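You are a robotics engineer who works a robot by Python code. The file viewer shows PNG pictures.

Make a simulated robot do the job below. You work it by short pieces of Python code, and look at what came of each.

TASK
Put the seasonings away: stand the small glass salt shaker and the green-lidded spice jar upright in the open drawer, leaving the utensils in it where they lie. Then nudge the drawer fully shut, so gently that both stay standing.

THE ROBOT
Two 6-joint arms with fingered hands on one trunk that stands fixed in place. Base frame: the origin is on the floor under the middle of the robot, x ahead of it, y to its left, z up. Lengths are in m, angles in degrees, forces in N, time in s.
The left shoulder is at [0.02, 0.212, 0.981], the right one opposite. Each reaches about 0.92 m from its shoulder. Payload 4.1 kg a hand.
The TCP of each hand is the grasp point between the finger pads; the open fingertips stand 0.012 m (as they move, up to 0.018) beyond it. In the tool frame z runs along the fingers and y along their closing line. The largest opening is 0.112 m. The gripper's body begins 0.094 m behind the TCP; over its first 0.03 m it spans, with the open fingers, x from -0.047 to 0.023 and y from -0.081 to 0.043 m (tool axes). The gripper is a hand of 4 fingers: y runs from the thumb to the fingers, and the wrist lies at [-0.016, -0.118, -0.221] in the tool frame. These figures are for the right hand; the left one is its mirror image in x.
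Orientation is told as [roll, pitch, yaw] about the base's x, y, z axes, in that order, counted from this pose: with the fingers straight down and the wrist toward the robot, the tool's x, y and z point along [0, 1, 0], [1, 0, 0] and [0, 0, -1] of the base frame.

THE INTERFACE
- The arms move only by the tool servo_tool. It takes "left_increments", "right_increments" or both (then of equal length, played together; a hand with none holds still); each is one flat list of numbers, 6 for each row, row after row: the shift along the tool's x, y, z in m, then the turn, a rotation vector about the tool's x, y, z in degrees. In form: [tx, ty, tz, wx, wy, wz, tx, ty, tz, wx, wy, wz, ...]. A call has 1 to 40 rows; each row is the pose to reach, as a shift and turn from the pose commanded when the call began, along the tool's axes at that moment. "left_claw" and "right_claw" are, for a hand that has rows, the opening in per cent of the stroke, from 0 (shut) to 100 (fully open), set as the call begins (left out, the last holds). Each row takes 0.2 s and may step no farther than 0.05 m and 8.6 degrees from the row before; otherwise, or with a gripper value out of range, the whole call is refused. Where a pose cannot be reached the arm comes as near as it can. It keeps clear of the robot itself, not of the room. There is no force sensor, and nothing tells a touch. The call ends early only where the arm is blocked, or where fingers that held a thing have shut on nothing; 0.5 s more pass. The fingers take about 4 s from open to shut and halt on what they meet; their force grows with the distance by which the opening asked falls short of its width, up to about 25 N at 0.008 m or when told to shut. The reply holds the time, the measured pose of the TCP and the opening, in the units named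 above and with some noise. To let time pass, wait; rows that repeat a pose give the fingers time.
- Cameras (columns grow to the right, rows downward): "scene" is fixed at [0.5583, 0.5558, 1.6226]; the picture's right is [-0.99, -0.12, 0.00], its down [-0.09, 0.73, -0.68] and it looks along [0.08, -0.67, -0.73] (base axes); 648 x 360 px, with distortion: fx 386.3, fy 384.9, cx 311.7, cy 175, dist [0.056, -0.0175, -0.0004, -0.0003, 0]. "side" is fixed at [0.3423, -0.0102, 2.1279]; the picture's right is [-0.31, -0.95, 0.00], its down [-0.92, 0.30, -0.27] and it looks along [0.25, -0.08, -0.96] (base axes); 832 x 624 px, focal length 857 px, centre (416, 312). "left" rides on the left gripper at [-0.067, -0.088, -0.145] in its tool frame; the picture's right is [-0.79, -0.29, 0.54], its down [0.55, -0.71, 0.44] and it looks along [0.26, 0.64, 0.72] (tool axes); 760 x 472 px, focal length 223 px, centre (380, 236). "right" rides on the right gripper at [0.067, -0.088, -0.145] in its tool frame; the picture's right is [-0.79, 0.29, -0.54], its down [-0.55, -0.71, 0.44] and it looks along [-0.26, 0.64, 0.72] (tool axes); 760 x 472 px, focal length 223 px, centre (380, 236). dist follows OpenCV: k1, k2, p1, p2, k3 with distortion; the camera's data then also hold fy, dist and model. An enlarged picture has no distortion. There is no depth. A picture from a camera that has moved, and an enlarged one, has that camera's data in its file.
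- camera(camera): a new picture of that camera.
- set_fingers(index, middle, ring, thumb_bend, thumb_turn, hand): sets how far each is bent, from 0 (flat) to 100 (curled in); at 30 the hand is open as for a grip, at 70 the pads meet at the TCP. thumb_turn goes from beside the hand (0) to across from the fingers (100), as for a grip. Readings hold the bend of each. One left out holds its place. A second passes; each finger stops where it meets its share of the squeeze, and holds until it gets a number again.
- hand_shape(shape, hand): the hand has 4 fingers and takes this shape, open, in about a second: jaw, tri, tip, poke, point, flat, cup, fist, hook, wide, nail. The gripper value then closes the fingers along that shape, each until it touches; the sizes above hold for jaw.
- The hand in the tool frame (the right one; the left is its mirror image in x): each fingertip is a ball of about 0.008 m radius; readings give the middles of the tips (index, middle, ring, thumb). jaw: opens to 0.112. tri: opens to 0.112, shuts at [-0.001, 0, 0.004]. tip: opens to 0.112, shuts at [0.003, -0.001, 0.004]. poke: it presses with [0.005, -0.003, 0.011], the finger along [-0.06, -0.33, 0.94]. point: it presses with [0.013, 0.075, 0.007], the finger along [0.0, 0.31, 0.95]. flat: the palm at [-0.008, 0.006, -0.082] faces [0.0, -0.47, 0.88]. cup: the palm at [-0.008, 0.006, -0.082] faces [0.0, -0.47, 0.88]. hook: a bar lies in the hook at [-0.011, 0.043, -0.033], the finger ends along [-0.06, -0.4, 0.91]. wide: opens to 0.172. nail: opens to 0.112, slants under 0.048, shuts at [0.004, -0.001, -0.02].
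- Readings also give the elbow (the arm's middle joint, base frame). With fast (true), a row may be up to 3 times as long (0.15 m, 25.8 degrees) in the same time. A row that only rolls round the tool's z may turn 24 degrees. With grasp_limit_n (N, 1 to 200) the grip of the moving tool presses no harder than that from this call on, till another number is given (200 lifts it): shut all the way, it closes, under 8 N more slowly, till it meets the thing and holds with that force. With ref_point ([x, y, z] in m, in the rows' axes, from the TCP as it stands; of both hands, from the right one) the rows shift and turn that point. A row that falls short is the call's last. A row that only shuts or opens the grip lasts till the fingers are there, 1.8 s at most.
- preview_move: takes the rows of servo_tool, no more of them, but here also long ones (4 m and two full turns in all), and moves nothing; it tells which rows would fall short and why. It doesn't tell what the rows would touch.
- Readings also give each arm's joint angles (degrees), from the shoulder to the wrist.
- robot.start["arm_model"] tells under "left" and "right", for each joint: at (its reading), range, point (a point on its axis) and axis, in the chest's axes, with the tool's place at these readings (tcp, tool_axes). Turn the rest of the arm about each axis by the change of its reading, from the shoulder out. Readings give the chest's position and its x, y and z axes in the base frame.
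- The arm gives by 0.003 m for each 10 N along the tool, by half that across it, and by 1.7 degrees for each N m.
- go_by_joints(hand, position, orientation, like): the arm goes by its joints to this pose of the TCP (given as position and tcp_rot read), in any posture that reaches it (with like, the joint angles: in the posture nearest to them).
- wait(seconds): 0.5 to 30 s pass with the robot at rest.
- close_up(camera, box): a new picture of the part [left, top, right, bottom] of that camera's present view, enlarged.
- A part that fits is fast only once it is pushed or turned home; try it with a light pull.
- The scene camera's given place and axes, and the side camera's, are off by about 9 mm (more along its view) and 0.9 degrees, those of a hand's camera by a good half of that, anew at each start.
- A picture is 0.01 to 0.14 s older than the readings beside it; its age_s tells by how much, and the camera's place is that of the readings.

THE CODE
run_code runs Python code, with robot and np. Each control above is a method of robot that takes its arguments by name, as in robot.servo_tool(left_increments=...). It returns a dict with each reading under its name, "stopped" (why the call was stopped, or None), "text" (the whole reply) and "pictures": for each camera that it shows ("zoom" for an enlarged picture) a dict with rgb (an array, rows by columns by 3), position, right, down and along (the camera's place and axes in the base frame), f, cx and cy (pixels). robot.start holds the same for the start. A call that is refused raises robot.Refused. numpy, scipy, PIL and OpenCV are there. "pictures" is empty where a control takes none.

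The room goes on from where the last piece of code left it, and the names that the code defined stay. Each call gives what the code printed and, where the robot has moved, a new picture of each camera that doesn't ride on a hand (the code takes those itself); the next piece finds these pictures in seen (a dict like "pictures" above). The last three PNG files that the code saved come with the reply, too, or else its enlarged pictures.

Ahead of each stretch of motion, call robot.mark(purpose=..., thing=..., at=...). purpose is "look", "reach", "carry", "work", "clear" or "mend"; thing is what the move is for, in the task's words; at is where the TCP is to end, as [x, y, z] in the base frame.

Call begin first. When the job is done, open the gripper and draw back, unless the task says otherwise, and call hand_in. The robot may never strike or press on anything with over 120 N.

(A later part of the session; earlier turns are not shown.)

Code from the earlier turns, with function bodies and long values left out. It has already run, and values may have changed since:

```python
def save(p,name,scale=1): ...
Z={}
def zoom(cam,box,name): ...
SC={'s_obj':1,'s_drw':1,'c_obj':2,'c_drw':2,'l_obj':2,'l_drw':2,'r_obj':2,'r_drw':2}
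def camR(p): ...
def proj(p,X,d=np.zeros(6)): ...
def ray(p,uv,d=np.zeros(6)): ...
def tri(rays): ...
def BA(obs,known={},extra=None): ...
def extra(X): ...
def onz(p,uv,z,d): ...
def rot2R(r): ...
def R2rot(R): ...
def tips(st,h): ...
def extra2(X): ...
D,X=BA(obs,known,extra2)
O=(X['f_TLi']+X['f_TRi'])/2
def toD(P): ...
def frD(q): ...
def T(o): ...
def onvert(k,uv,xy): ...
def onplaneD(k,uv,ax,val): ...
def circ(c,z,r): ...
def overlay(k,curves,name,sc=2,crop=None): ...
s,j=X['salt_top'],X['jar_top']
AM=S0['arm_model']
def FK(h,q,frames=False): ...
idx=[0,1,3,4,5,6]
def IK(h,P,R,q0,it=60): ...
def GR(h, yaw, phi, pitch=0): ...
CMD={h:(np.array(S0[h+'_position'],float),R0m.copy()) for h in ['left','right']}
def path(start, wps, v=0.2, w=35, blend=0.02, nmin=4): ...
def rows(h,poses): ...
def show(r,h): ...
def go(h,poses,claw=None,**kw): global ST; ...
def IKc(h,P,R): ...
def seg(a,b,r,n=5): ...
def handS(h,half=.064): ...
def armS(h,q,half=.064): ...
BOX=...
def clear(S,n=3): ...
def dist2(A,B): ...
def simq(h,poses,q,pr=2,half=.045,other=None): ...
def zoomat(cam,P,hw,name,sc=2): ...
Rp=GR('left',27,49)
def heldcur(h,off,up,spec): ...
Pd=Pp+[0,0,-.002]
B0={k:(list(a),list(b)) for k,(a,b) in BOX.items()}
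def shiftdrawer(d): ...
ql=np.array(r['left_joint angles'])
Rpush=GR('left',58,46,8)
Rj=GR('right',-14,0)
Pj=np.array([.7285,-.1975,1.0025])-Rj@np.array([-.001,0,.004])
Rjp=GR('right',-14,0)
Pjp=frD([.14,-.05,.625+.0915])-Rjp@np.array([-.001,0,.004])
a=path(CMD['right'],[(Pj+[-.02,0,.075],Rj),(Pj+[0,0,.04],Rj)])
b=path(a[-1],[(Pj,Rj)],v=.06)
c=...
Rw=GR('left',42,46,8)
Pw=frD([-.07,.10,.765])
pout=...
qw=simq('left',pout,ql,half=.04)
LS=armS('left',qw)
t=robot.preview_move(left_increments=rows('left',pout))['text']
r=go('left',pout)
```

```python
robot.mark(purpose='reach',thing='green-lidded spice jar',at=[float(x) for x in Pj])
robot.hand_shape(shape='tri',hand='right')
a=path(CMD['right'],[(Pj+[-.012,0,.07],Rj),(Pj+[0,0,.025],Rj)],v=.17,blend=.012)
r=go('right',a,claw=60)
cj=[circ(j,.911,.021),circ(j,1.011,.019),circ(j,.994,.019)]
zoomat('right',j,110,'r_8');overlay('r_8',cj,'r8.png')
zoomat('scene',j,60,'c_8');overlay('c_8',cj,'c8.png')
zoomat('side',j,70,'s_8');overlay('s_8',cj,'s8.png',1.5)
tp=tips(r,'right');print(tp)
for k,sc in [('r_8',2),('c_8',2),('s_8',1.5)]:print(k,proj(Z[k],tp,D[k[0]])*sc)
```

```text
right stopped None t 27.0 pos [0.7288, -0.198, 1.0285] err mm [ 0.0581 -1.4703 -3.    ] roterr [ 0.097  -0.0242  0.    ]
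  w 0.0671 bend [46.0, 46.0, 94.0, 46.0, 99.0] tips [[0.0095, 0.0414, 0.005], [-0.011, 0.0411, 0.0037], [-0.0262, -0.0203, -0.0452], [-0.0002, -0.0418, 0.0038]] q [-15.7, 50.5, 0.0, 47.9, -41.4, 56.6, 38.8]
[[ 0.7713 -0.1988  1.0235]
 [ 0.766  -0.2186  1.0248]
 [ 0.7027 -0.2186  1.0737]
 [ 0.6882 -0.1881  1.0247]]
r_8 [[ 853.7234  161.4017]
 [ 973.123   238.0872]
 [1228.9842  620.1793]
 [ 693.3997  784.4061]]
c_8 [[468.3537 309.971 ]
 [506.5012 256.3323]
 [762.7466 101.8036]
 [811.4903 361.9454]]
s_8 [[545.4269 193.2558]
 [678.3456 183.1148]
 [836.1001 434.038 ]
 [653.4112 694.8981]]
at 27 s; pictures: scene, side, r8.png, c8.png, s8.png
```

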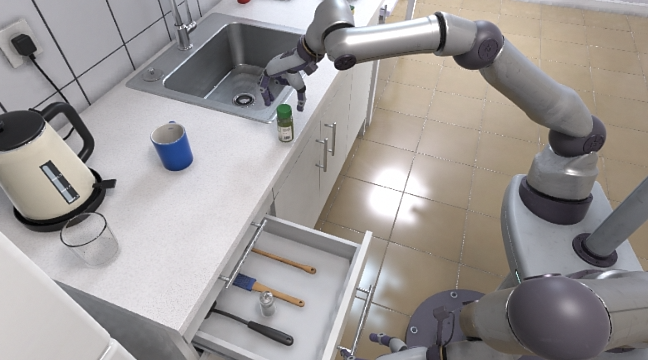

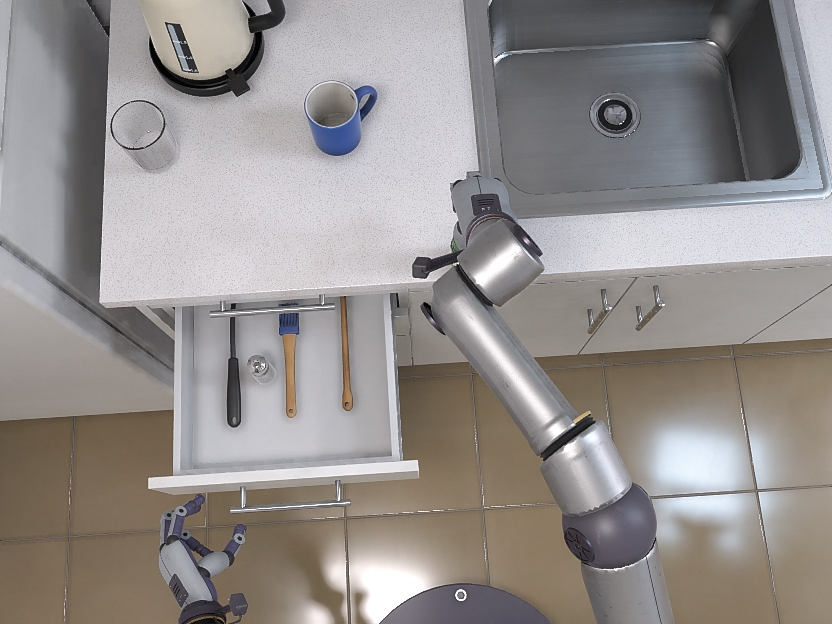

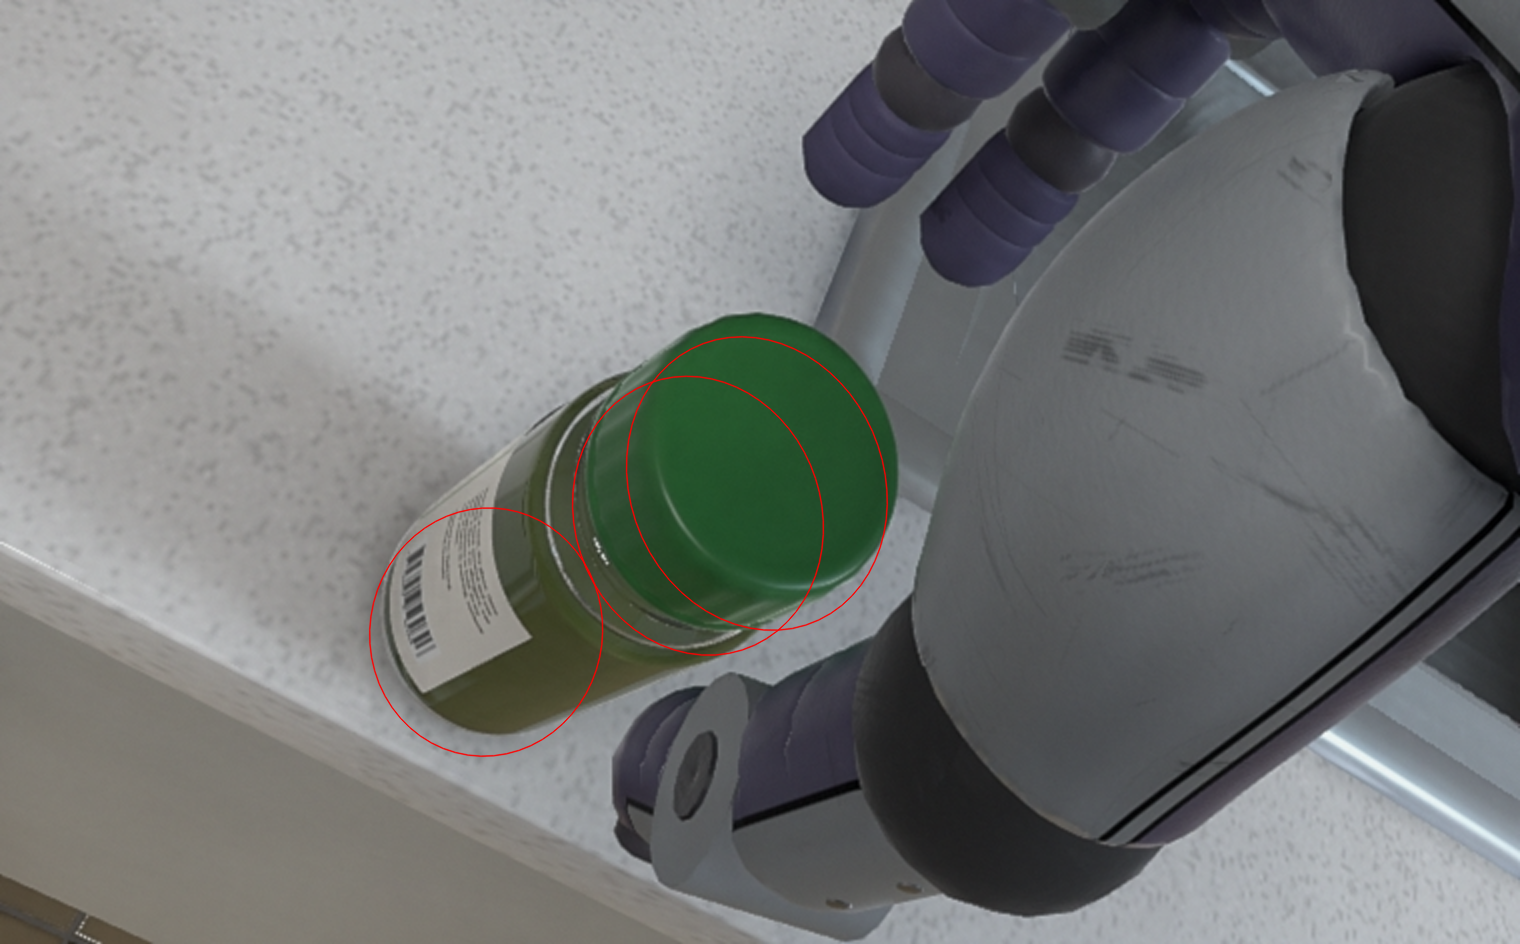

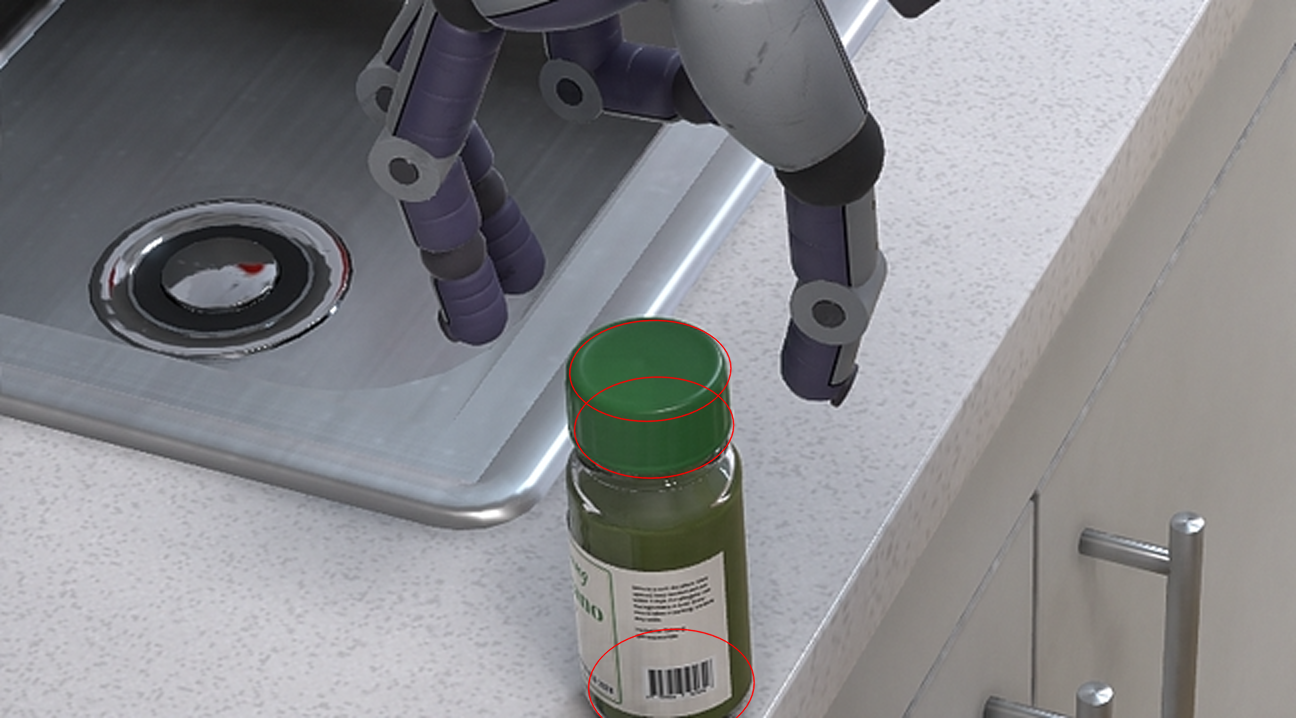

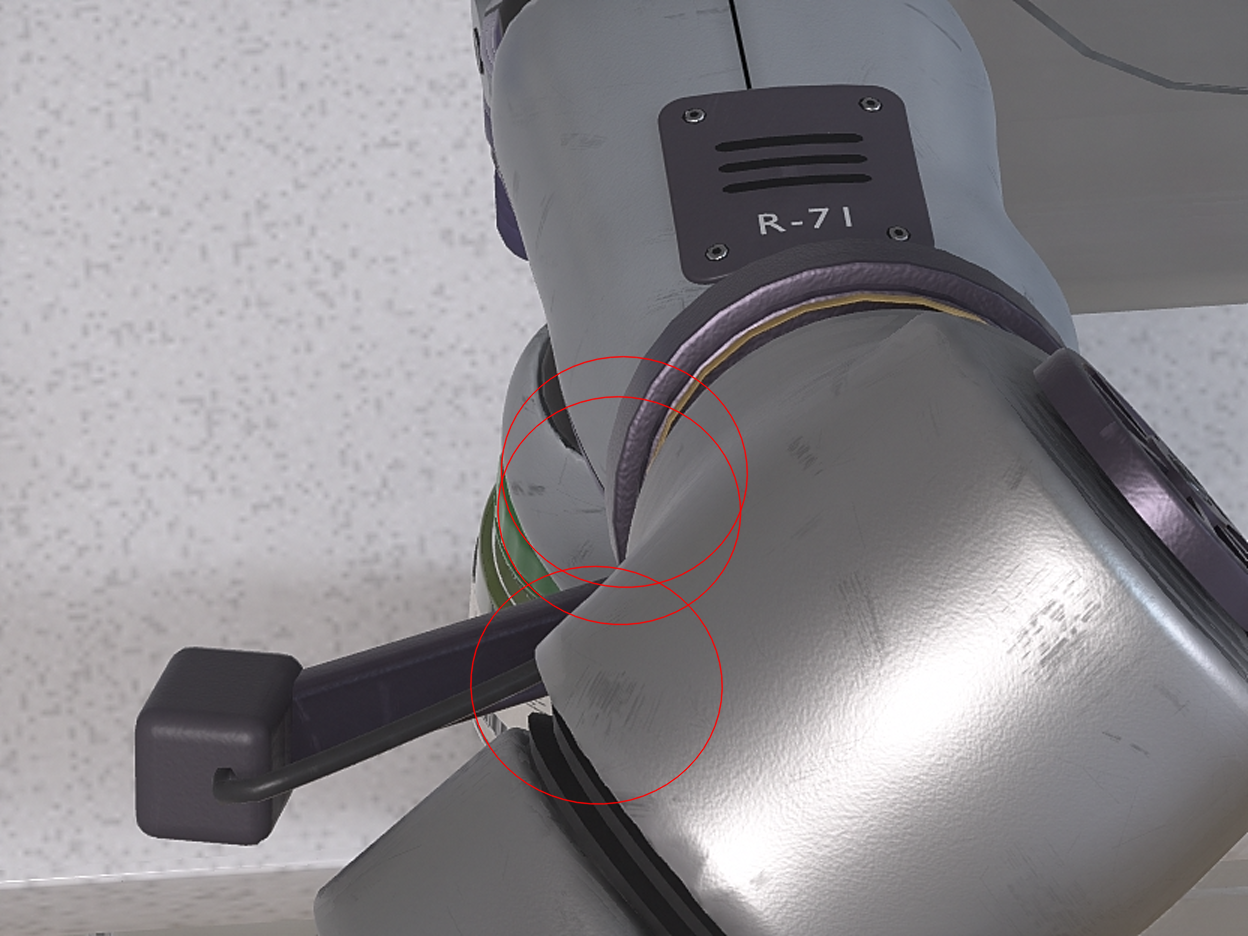

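```python
print('lid',T({'r_8':(770,455),'c_8':(648,368)}))
print('idx',T({'r_8':(853,160),'c_8':(475,314)}),'mid',T({'r_8':(972,236),'c_8':(513,262)}),'th',T({'r_8':(685,778),'c_8':(816,366)}))
print(FK('right',r['right_joint angles'])[0],CMD['right'][0],FK('right',AM['right']['at'])[0])
```

```text
lid (array([ 0.7297, -0.197 ,  1.0128]), array([ 0.2711, -0.3031,  1.0128]), array([1.156, 1.156]))
idx (array([ 0.7699, -0.1977,  1.0242]), array([ 0.3102, -0.294 ,  1.0242]), array([0.8735, 0.8735])) mid (array([ 0.7647, -0.2172,  1.0254]), array([ 0.3099, -0.3142,  1.0254]), array([1.0228, 1.0228])) th (array([ 0.6878, -0.1869,  1.0247]), array([ 0.2279, -0.3036,  1.0247]), array([0.8566, 0.8566]))
[ 0.729  -0.198   1.0298] [ 0.7287 -0.1965  1.0315] [ 0.4609 -0.246   1.155 ]
at 27 s; pictures: none, as the robot has not moved
```

```python
Pjg=CMD['right'][0]+[.0007,0,-.022]
r=go('right',path(CMD['right'],[(Pjg,Rj)],v=.06),claw=48)
r=go('right',[CMD['right']],claw=0,grasp_limit_n=7.5)
zoomat('right',j,110,'r_9');overlay('r_9',cj,'r9.png',1.5)
zoomat('scene',j-[0,0,.03],60,'c_9');overlay('c_9',cj,'c9.png')
```

```text
right stopped None t 28.3 pos [0.7313, -0.1978, 1.0092] err mm [ 1.8581 -1.2703 -0.3   ] roterr [ 0.0728 -0.1212  0.0001]
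  w 0.0536 bend [51.0, 51.0, 94.0, 50.0, 100.0] tips [[0.009, 0.0339, 0.0038], [-0.0111, 0.0331, 0.0041], [-0.027, -0.0223, -0.045], [-0.0001, -0.0355, 0.0028]] q [-14.9, 50.0, 0.0, 53.0, -43.3, 52.6, 41.8]
right stopped None t 30.2 pos [0.7313, -0.1977, 1.0094] err mm [ 1.8581 -1.1703 -0.1   ] roterr [ 0.1699 -0.1454  0.0002]
  w 0.0329 bend [59.0, 60.0, 98.0, 57.0, 100.0] tips [[0.0081, 0.0232, 0.0034], [-0.0115, 0.0228, 0.0044], [-0.0278, -0.0232, -0.0537], [-0.0002, -0.0273, 0.0034]] q [-14.9, 50.0, 0.0, 52.9, -43.3, 52.7, 41.8]
at 30 s; pictures: scene, side, r9.png, c9.png
```

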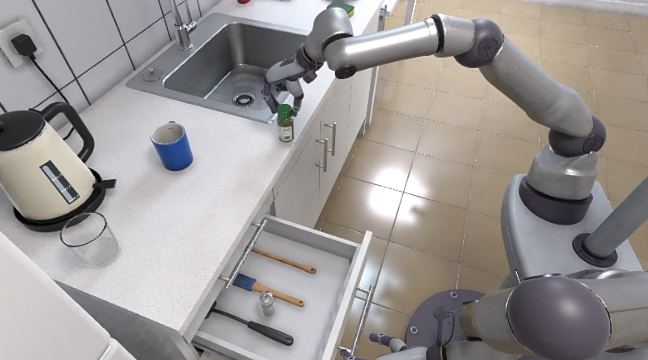

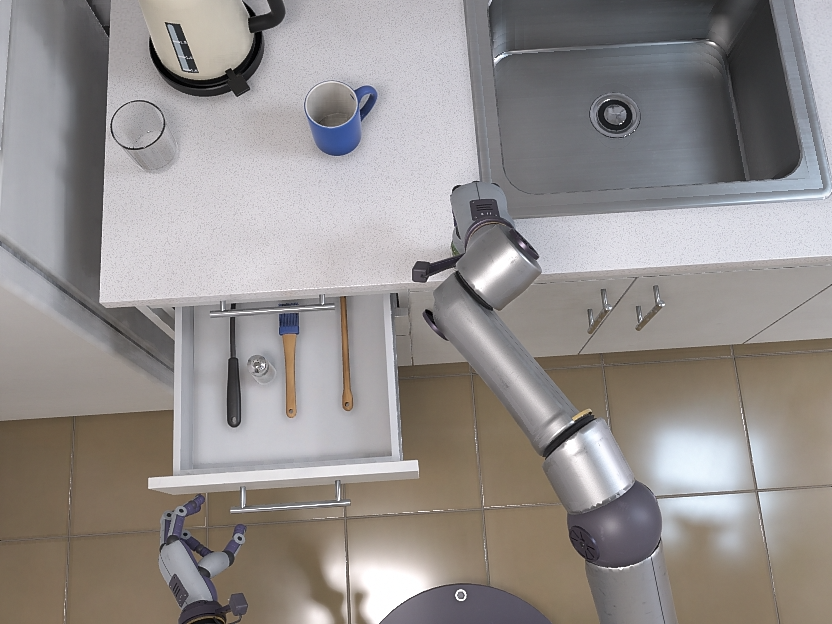

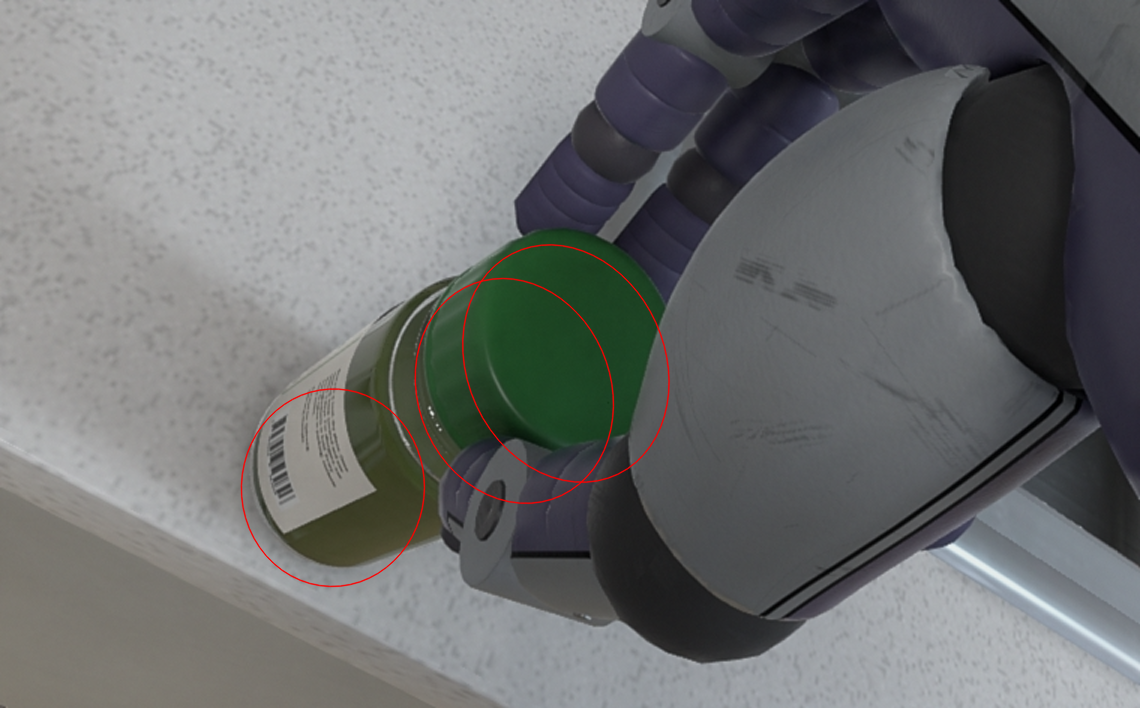

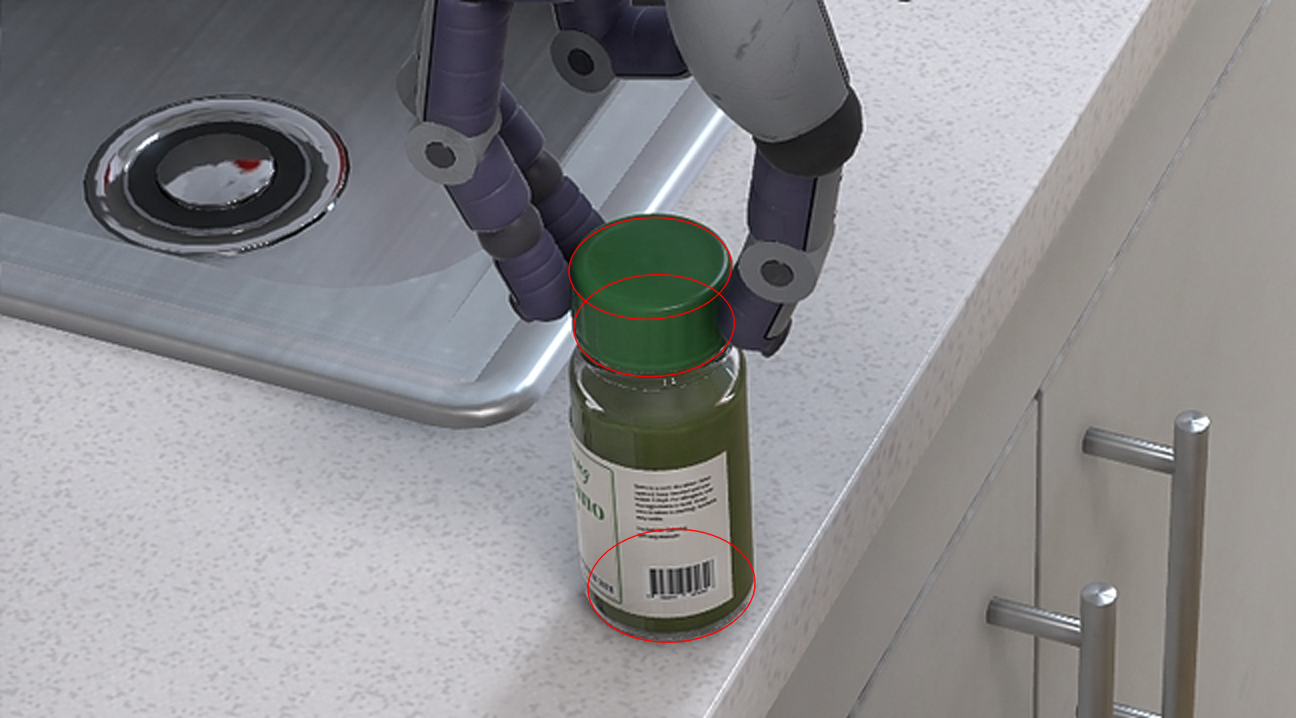

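```python
SC['r_7']=1.5;SC['l_7']=1.5
sp=frD([.181,.047,0])
print('shaker top before/after release',onvert('r_6',(747,338),sp),onvert('r_7',(557,242),sp),T({'r_7':(557,242),'l_7':(612,289)}))
offJ=Rj.T@(np.array([.7285,-.197,.911])-Pjg);upJ=Rj.T@np.array([0,0,1.])
Pjp=frD([.125,-.05,.625])-Rjp@offJ
robot.mark(purpose='carry',thing='green-lidded spice jar',at=[float(x) for x in Pjp])
r=go('right',path(CMD['right'],[(Pjg+[0,0,.025],Rj)],v=.07))
c=path(CMD['right'],[(frD([.125,-.21,1.035]),Rj),(frD([.12,-.05,.88]),Rjp),(Pjp+[0,0,.025],Rjp)],v=.15,blend=.022)
q=simq('right',c+[(Pjp,Rjp)],r['right_joint angles'],other=LS,half=.05)
print(robot.preview_move(right_increments=rows('right',c+[(Pjp,Rjp)]))['text'])
specJ=[(0,.021),(.083,.019),(.1,.019)]
hc=heldcur('right',offJ,upJ,specJ)
zoomat('right',CMD['right'][0],110,'r_10');overlay('r_10',hc,'r10.png',1.5)
zoomat('scene',CMD['right'][0]-[0,0,.03],60,'c_10');overlay('c_10',hc,'c10.png')
```

```text
shaker top before/after release [0.7276 0.1646 0.7115] [0.7283 0.1638 0.7103] (array([0.728 , 0.1635, 0.7119]), array([0.1816, 0.0461, 0.7119]), array([0.6875, 0.6875]))
right stopped None t 31.5 pos [0.729, -0.1962, 1.0331] err mm [-0.4419  0.3297 -1.4   ] roterr [ 0.1699 -0.1454  0.0002]
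  w 0.0315 bend [59.0, 60.0, 100.0, 58.0, 100.0] tips [[0.0075, 0.0228, 0.0056], [-0.0109, 0.0226, 0.0039], [-0.0278, -0.0244, -0.0626], [-0.0002, -0.0273, 0.0034]] q [-15.9, 51.2, 0.0, 45.5, -40.7, 58.0, 37.7]
0 [ 0.2657 -0.2996  1.0345] [-16.  50.  48. -42.  57.  39.] 0.0 [(18, 'jar'), (104, 'counter'), (115, 'cab')] 419
2 [ 0.2312 -0.2776  1.0346] [-20.  44.  63. -47.  53.  50.] 0.0 [(3, 'jar'), (104, 'counter'), (115, 'cab')] 394
4 [ 0.1817 -0.2461  1.0348] [-24.  39.  77. -52.  51.  62.] 0.0 [(14, 'jar'), (105, 'counter'), (125, 'cab')] 343
6 [ 0.1365 -0.2137  1.0314] [-29.  36.  86. -56.  51.  71.] 0.0 [(62, 'jar'), (114, 'counter'), (144, 'cab')] 297
8 [ 0.124  -0.1742  1.0002] [-32.  40.  88. -60.  49.  79.] 0.0 [(89, 'jar'), (95, 'counter'), (130, 'cab')] 255
10 [ 0.1226 -0.1321  0.9596] [-33.  46.  86. -63.  48.  85.] 0.0 [(70, 'counter'), (109, 'cab'), (120, 'jar')] 217
12 [ 0.1213 -0.0901  0.9188] [-34.  54.  82. -65.  48.  89.] 0.0 [(59, 'counter'), (99, 'cab'), (105, 'tophandle')] 183
14 [ 0.1206 -0.0553  0.875 ] [-35.  61.  77. -67.  47.  93.] 0.0 [(49, 'counter'), (73, 'tophandle'), (88, 'cab')] 158
16 [ 0.1227 -0.0497  0.8187] [-33.  66.  79. -74.  44. 100.] 0.0 [(50, 'counter'), (50, 'tophandle'), (85, 'cab')] 131
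18 [ 0.125  -0.0494  0.7661] [-31.  70.  80. -81.  41. 108.] 0.0 [(38, 'tophandle'), (68, 'front'), (70, 'counter')] 120
20 [ 0.1258 -0.0493  0.7485] [-30.  72.  79. -83.  41. 110.] 0.0 [(39, 'tophandle'), (63, 'fwall'), (63, 'salt')] 119
21 [ 0.1258 -0.0493  0.7235] [-29.  74.  79. -87.  40. 113.] 0.0 [(49, 'tophandle'), (52, 'fwall'), (57, 'salt')] 120
every row is in reach
right fingertips at the last pose, as now bent (base frame): [[0.676, 0.086, 0.718], [0.67, 0.068, 0.719], [0.622, 0.063, 0.786], [0.626, 0.091, 0.72]]
at 32 s; pictures: scene, side, r10.png, c10.png
```

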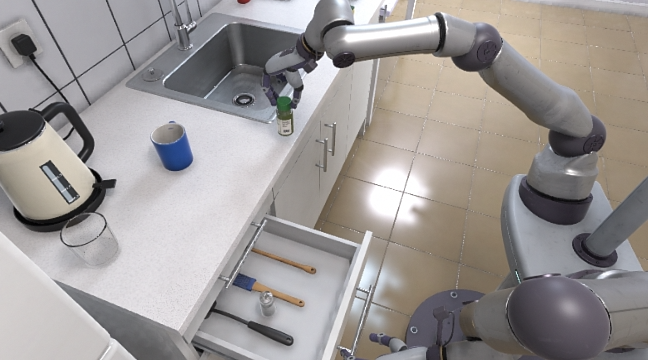

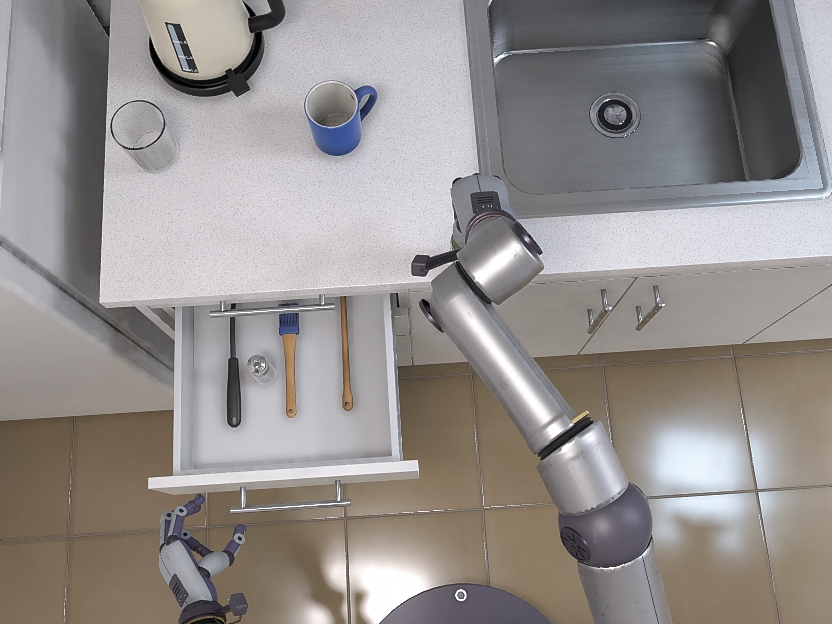

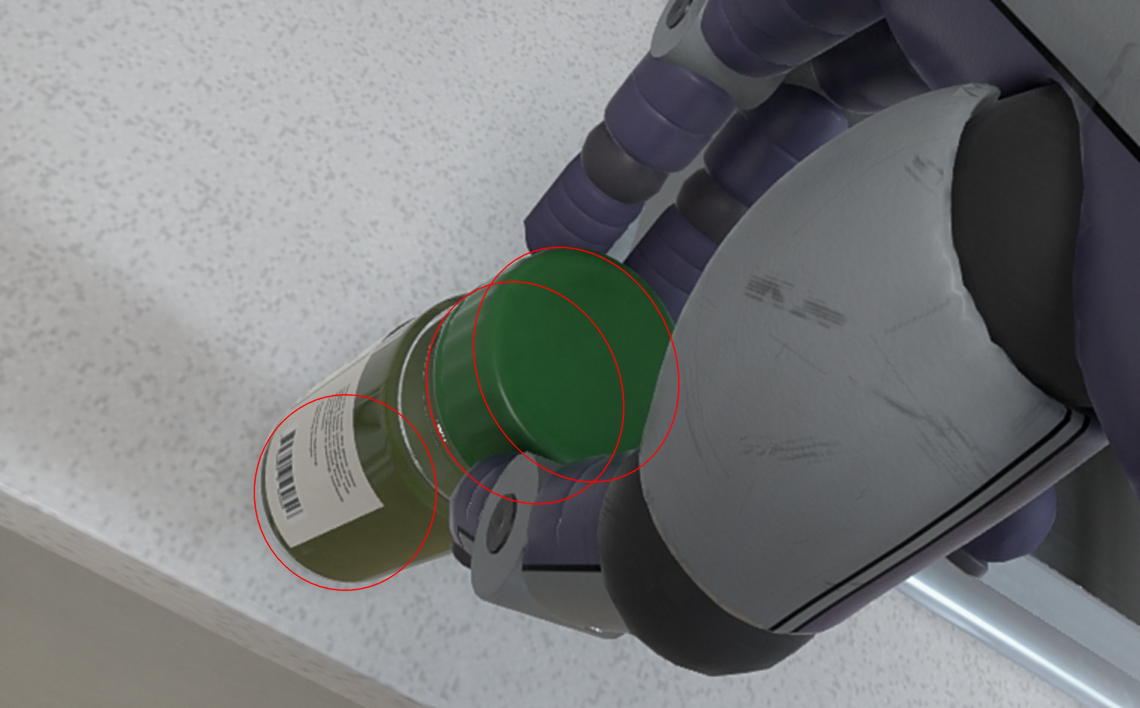

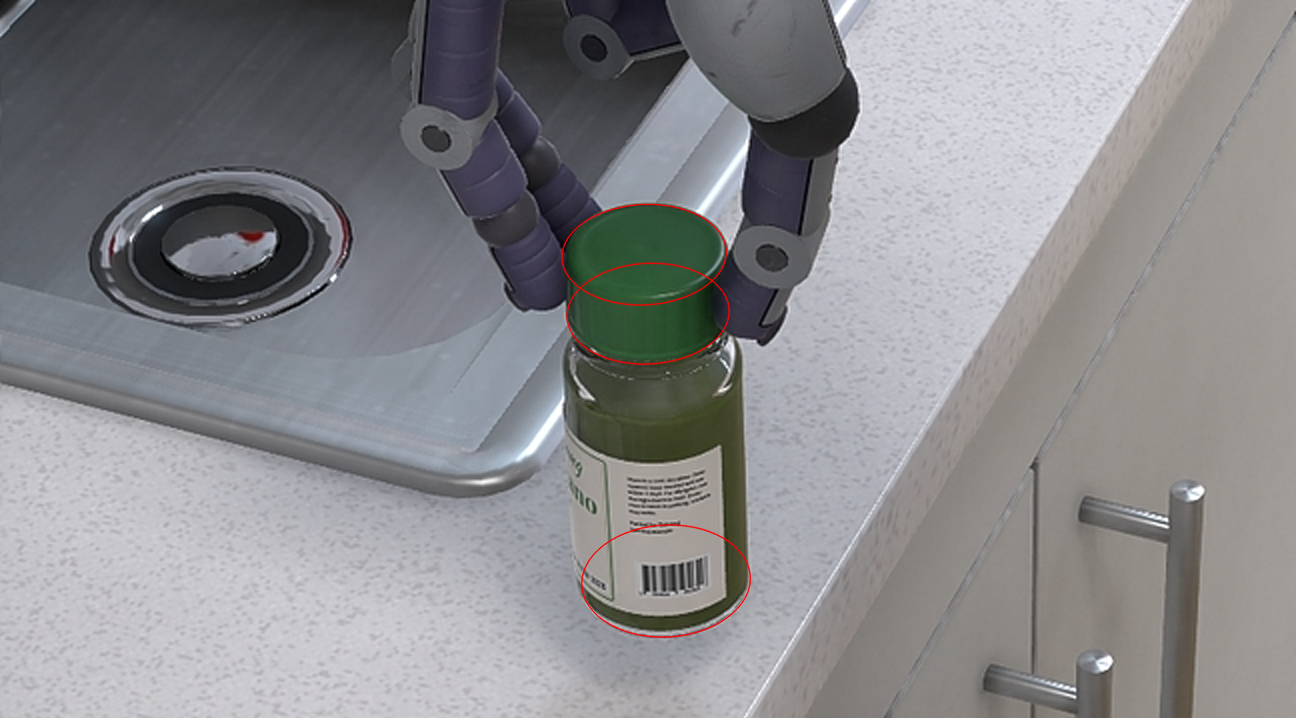

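```python
r=go('right',c)
hc=heldcur('right',offJ,upJ,specJ)+[circ(frD([.125,-.05,0]),.624,.021)]
zoomat('right',CMD['right'][0],170,'r_11');overlay('r_11',hc,'r11.png',1.5)
zoomat('left',CMD['right'][0]-[0,0,.06],130,'l_11');overlay('l_11',hc,'l11.png',1.5)
zoomat('scene',CMD['right'][0]-[0,0,.05],70,'c_11');overlay('c_11',hc,'c11.png')
```

```text
right stopped None t 36.0 pos [0.6519, 0.0836, 0.7479] err mm [ 1.2631 -0.9434 -0.6   ] roterr [ 0.0728 -0.1212  0.0001]
  w 0.0314 bend [59.0, 60.0, 100.0, 58.0, 100.0] tips [[0.0075, 0.0228, 0.0056], [-0.0109, 0.0226, 0.0039], [-0.0278, -0.0244, -0.0626], [-0.0002, -0.0273, 0.0034]] q [-29.8, 71.9, 0.0, 79.3, -83.8, 40.5, 110.2]
at 36 s; pictures: scene, side, r11.png, l11.png, c11.png
```

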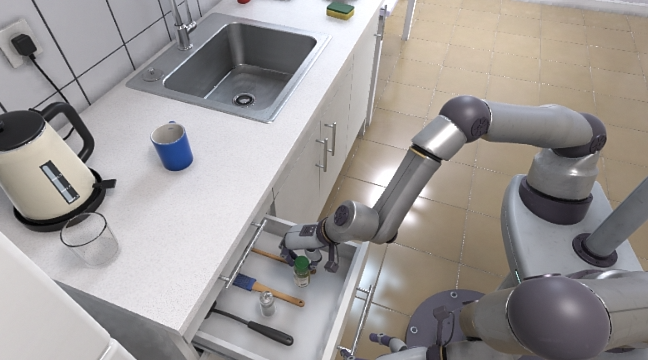

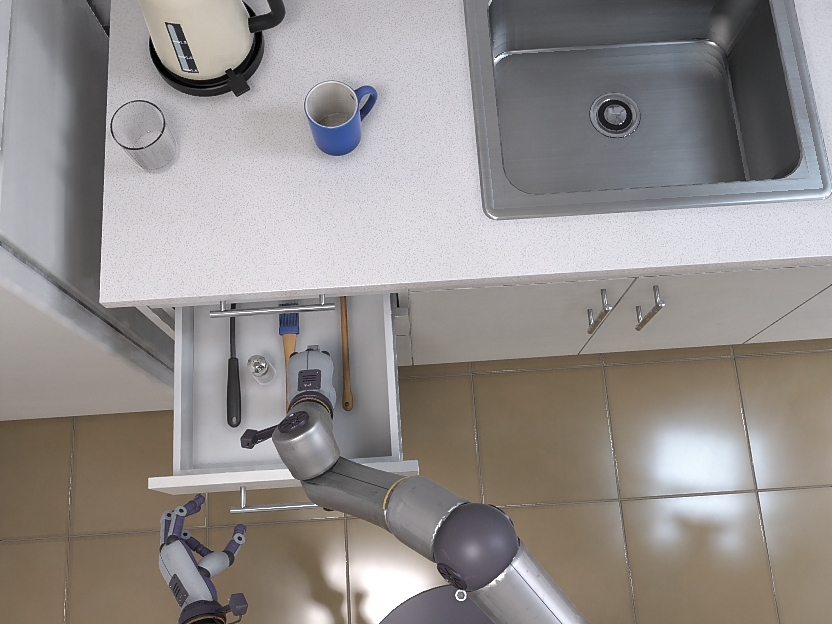

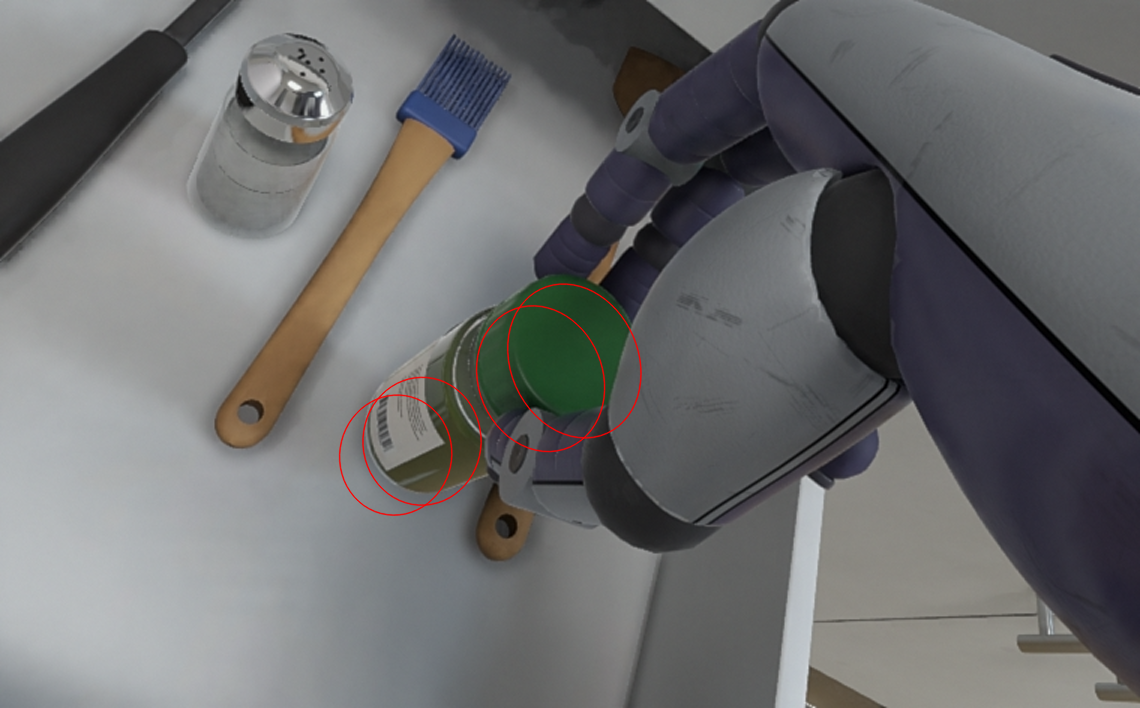

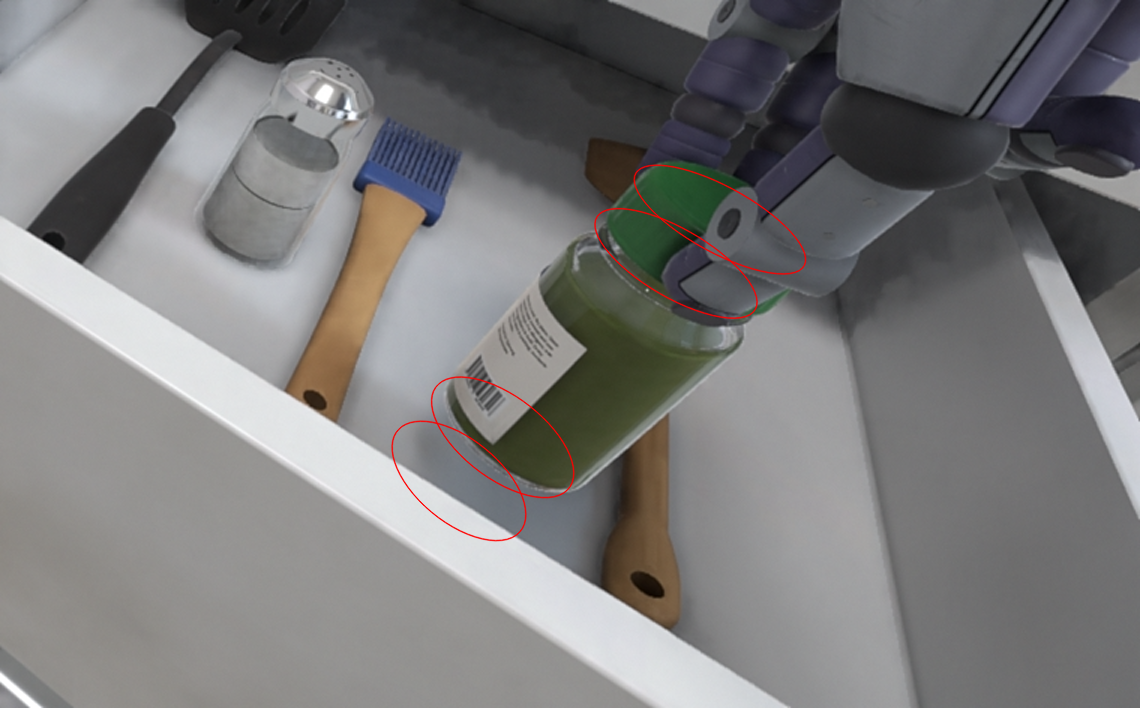

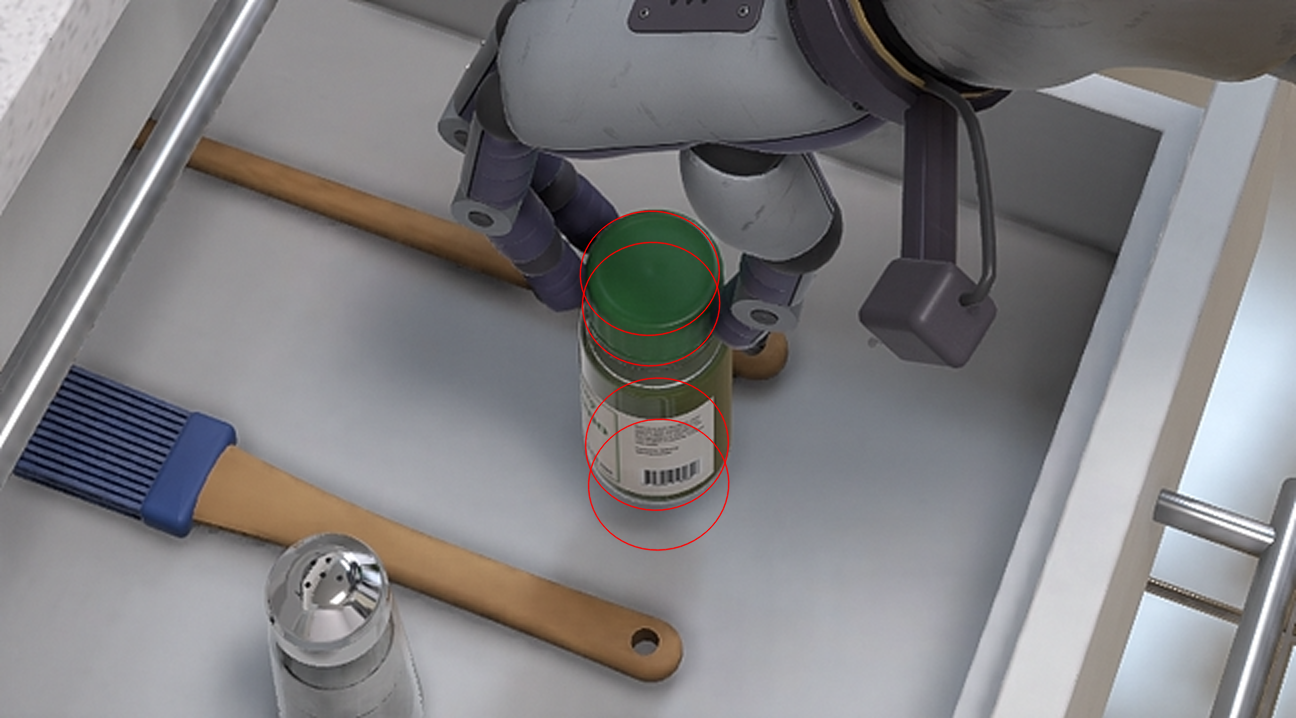

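```python
Pjd=Pjp+[0,0,-.003]
r=go('right',[(Pjd+[0,0,z],Rjp) for z in [.025,.020,.014,.009,.0055,.003,.0012,0]])
zoomat('right',CMD['right'][0],110,'r_12');overlay('r_12',[],'r12.png',1.5)
zoomat('scene',CMD['right'][0]-[0,0,.05],55,'c_12');overlay('c_12',[],'c12.png')
zoomat('left',frD([.125,-.05,.69]),130,'l_12');overlay('l_12',[],'l12.png',1.5)
```

```text
right stopped None t 37.9 pos [0.6523, 0.0831, 0.7214] err mm [ 1.6631 -1.4434  0.9   ] roterr [ 0.1699 -0.1454  0.0002]
  w 0.0314 bend [59.0, 60.0, 100.0, 58.0, 100.0] tips [[0.0075, 0.0228, 0.0056], [-0.0109, 0.0226, 0.0039], [-0.0278, -0.0244, -0.0626], [-0.0002, -0.0264, 0.0027]] q [-28.5, 74.4, 0.0, 79.1, -87.6, 39.7, 113.9]
at 38 s; pictures: scene, side, r12.png, c12.png, l12.png
```

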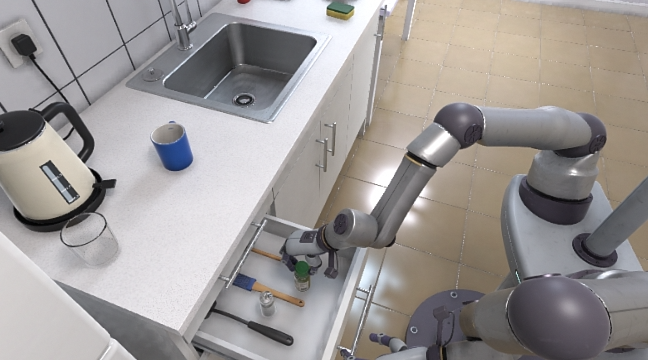

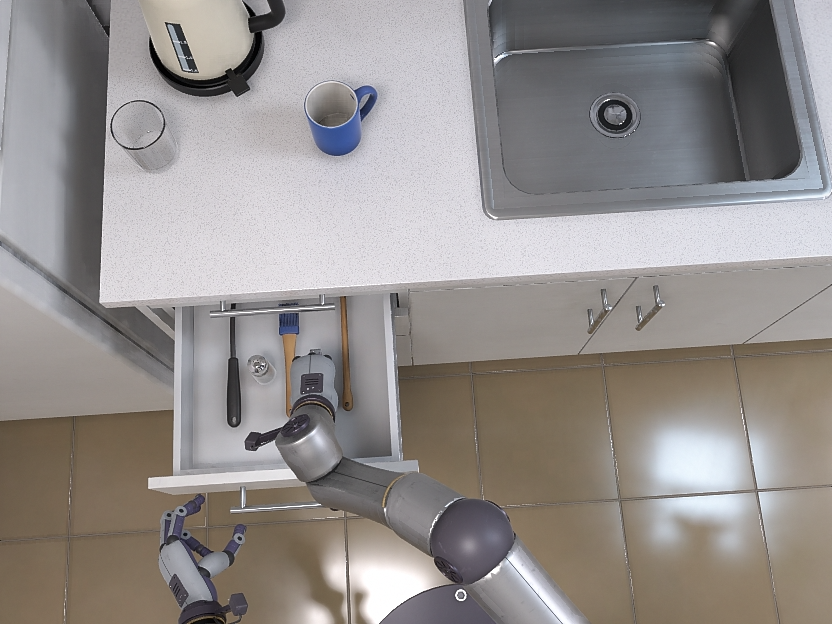

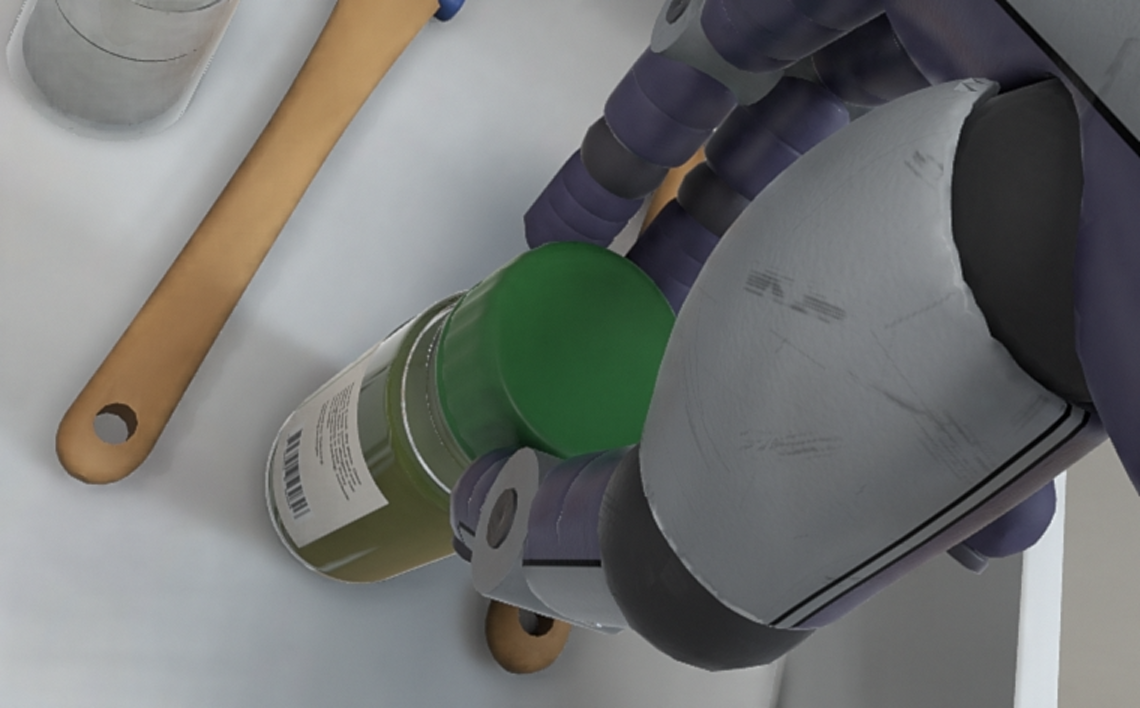

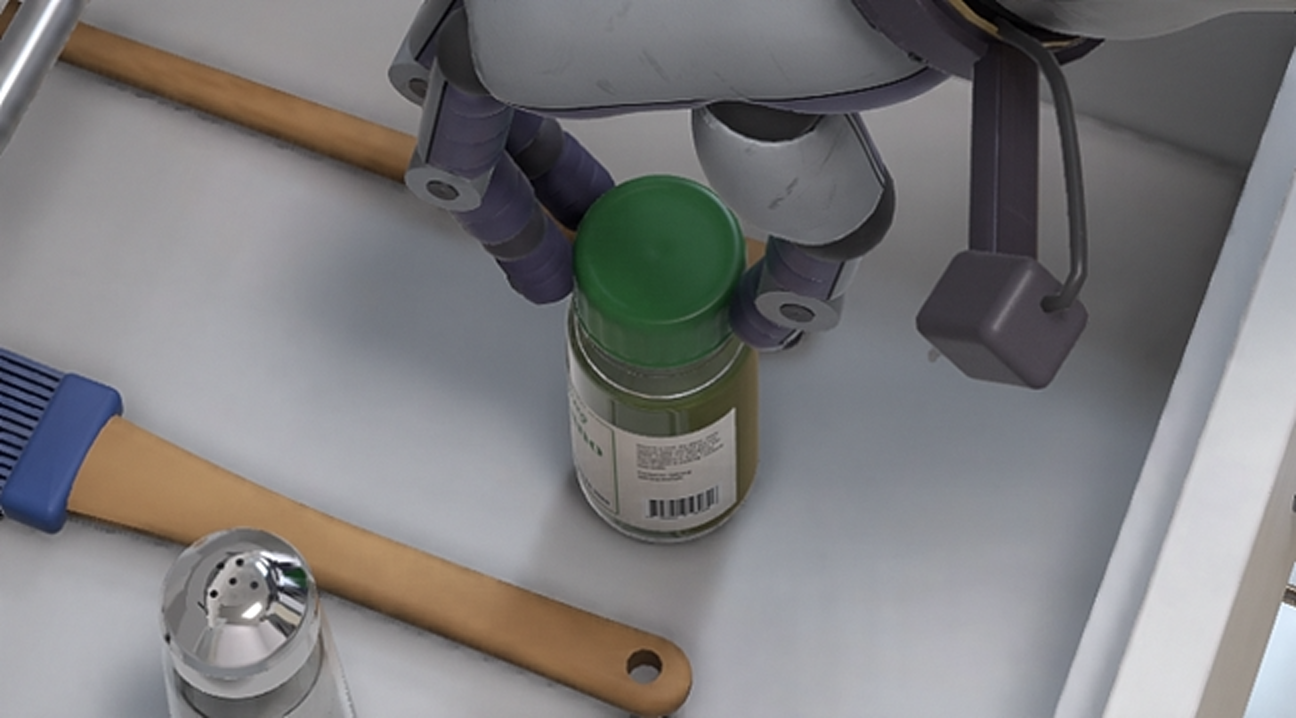

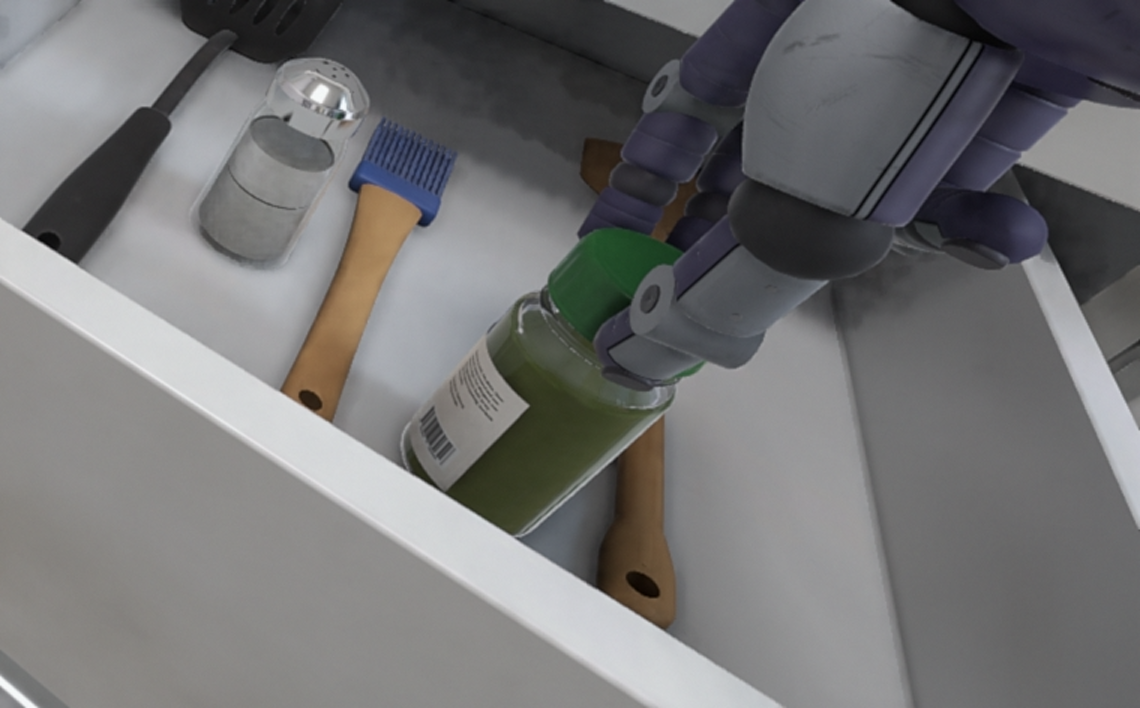

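```python
Pr=frD([.03,-.30,.97]);Rr=GR('right',0,0)
pr=path(CMD['right'],[(Pjd+[0,0,.10],Rjp),(frD([.09,-.14,.91]),GR('right',-8,0)),(Pr,Rr)],v=.17,blend=.02)
qr=simq('right',pr,r['right_joint angles'],other=LS,half=.04,pr=3)
robot.mark(purpose='clear',thing='green-lidded spice jar',at=[float(x) for x in Pr])
r=go('right',[CMD['right']],claw=58)
assert r['right_gripper_width']>.056
r=go('right',pr)
RS=armS('right',r['right_joint angles'])
zoomat('left',frD([.16,-.02,.72]),170,'l_13');overlay('l_13',[],'l13.png',2)
zoomat('right',frD([.14,-.02,.70]),150,'r_13');overlay('r_13',[],'r13.png',2)
```

```text
0 [ 0.1258 -0.0493  0.7269] [-29.  74.  79. -86.  40. 113.] 0.0 [(51, 'tophandle'), (57, 'salt'), (63, 'fwall')] 120
3 [ 0.1252 -0.0508  0.8025] [-32.  67.  79. -76.  43. 103.] 0.0 [(47, 'tophandle'), (57, 'counter'), (87, 'cab')] 128
6 [ 0.1047 -0.1028  0.8733] [-32.  52.  94. -78.  40. 101.] 0.0 [(67, 'counter'), (94, 'tophandle'), (106, 'cab')] 188
9 [ 0.0764 -0.1764  0.9236] [-29.  37. 110. -81.  36.  99.] 0.0 [(106, 'counter'), (124, 'jar'), (145, 'cab')] 231
12 [ 0.0448 -0.2607  0.9552] [-24.  23. 124. -85.  31.  94.] 0.0 [(129, 'jar'), (145, 'counter'), (185, 'cab')] 282
15 [ 0.03 -0.3   0.97] [-21.  16. 128. -83.  28.  88.] 0.0 [(143, 'jar'), (164, 'counter'), (203, 'cab')] 313
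right stopped None t 39.4 pos [0.6517, 0.0831, 0.72] err mm [ 1.0631 -1.4434 -0.5   ] roterr [ 0.1699 -0.1454  0.0002]
  w 0.0653 bend [46.0, 47.0, 94.0, 47.0, 100.0] tips [[0.0098, 0.0388, 0.0051], [-0.011, 0.0404, 0.004], [-0.0268, -0.0224, -0.0456], [0.0004, -0.0409, 0.0036]] q [-28.5, 74.5, 0.0, 79.1, -87.7, 39.7, 113.9]
right stopped None t 42.8 pos [0.4972, -0.1353, 0.9693] err mm [ 0.5246 -0.0331 -0.7   ] roterr [ 0.1998 -0.2002 -0.0997]
  w 0.0653 bend [46.0, 47.0, 94.0, 46.0, 100.0] tips [[0.0098, 0.0388, 0.0051], [-0.011, 0.0404, 0.004], [-0.0274, -0.0208, -0.0456], [0.0004, -0.0409, 0.0036]] q [-20.6, 15.9, 0.0, 128.5, -83.7, 27.9, 88.6]
at 43 s; pictures: scene, side, l13.png, r13.png
```

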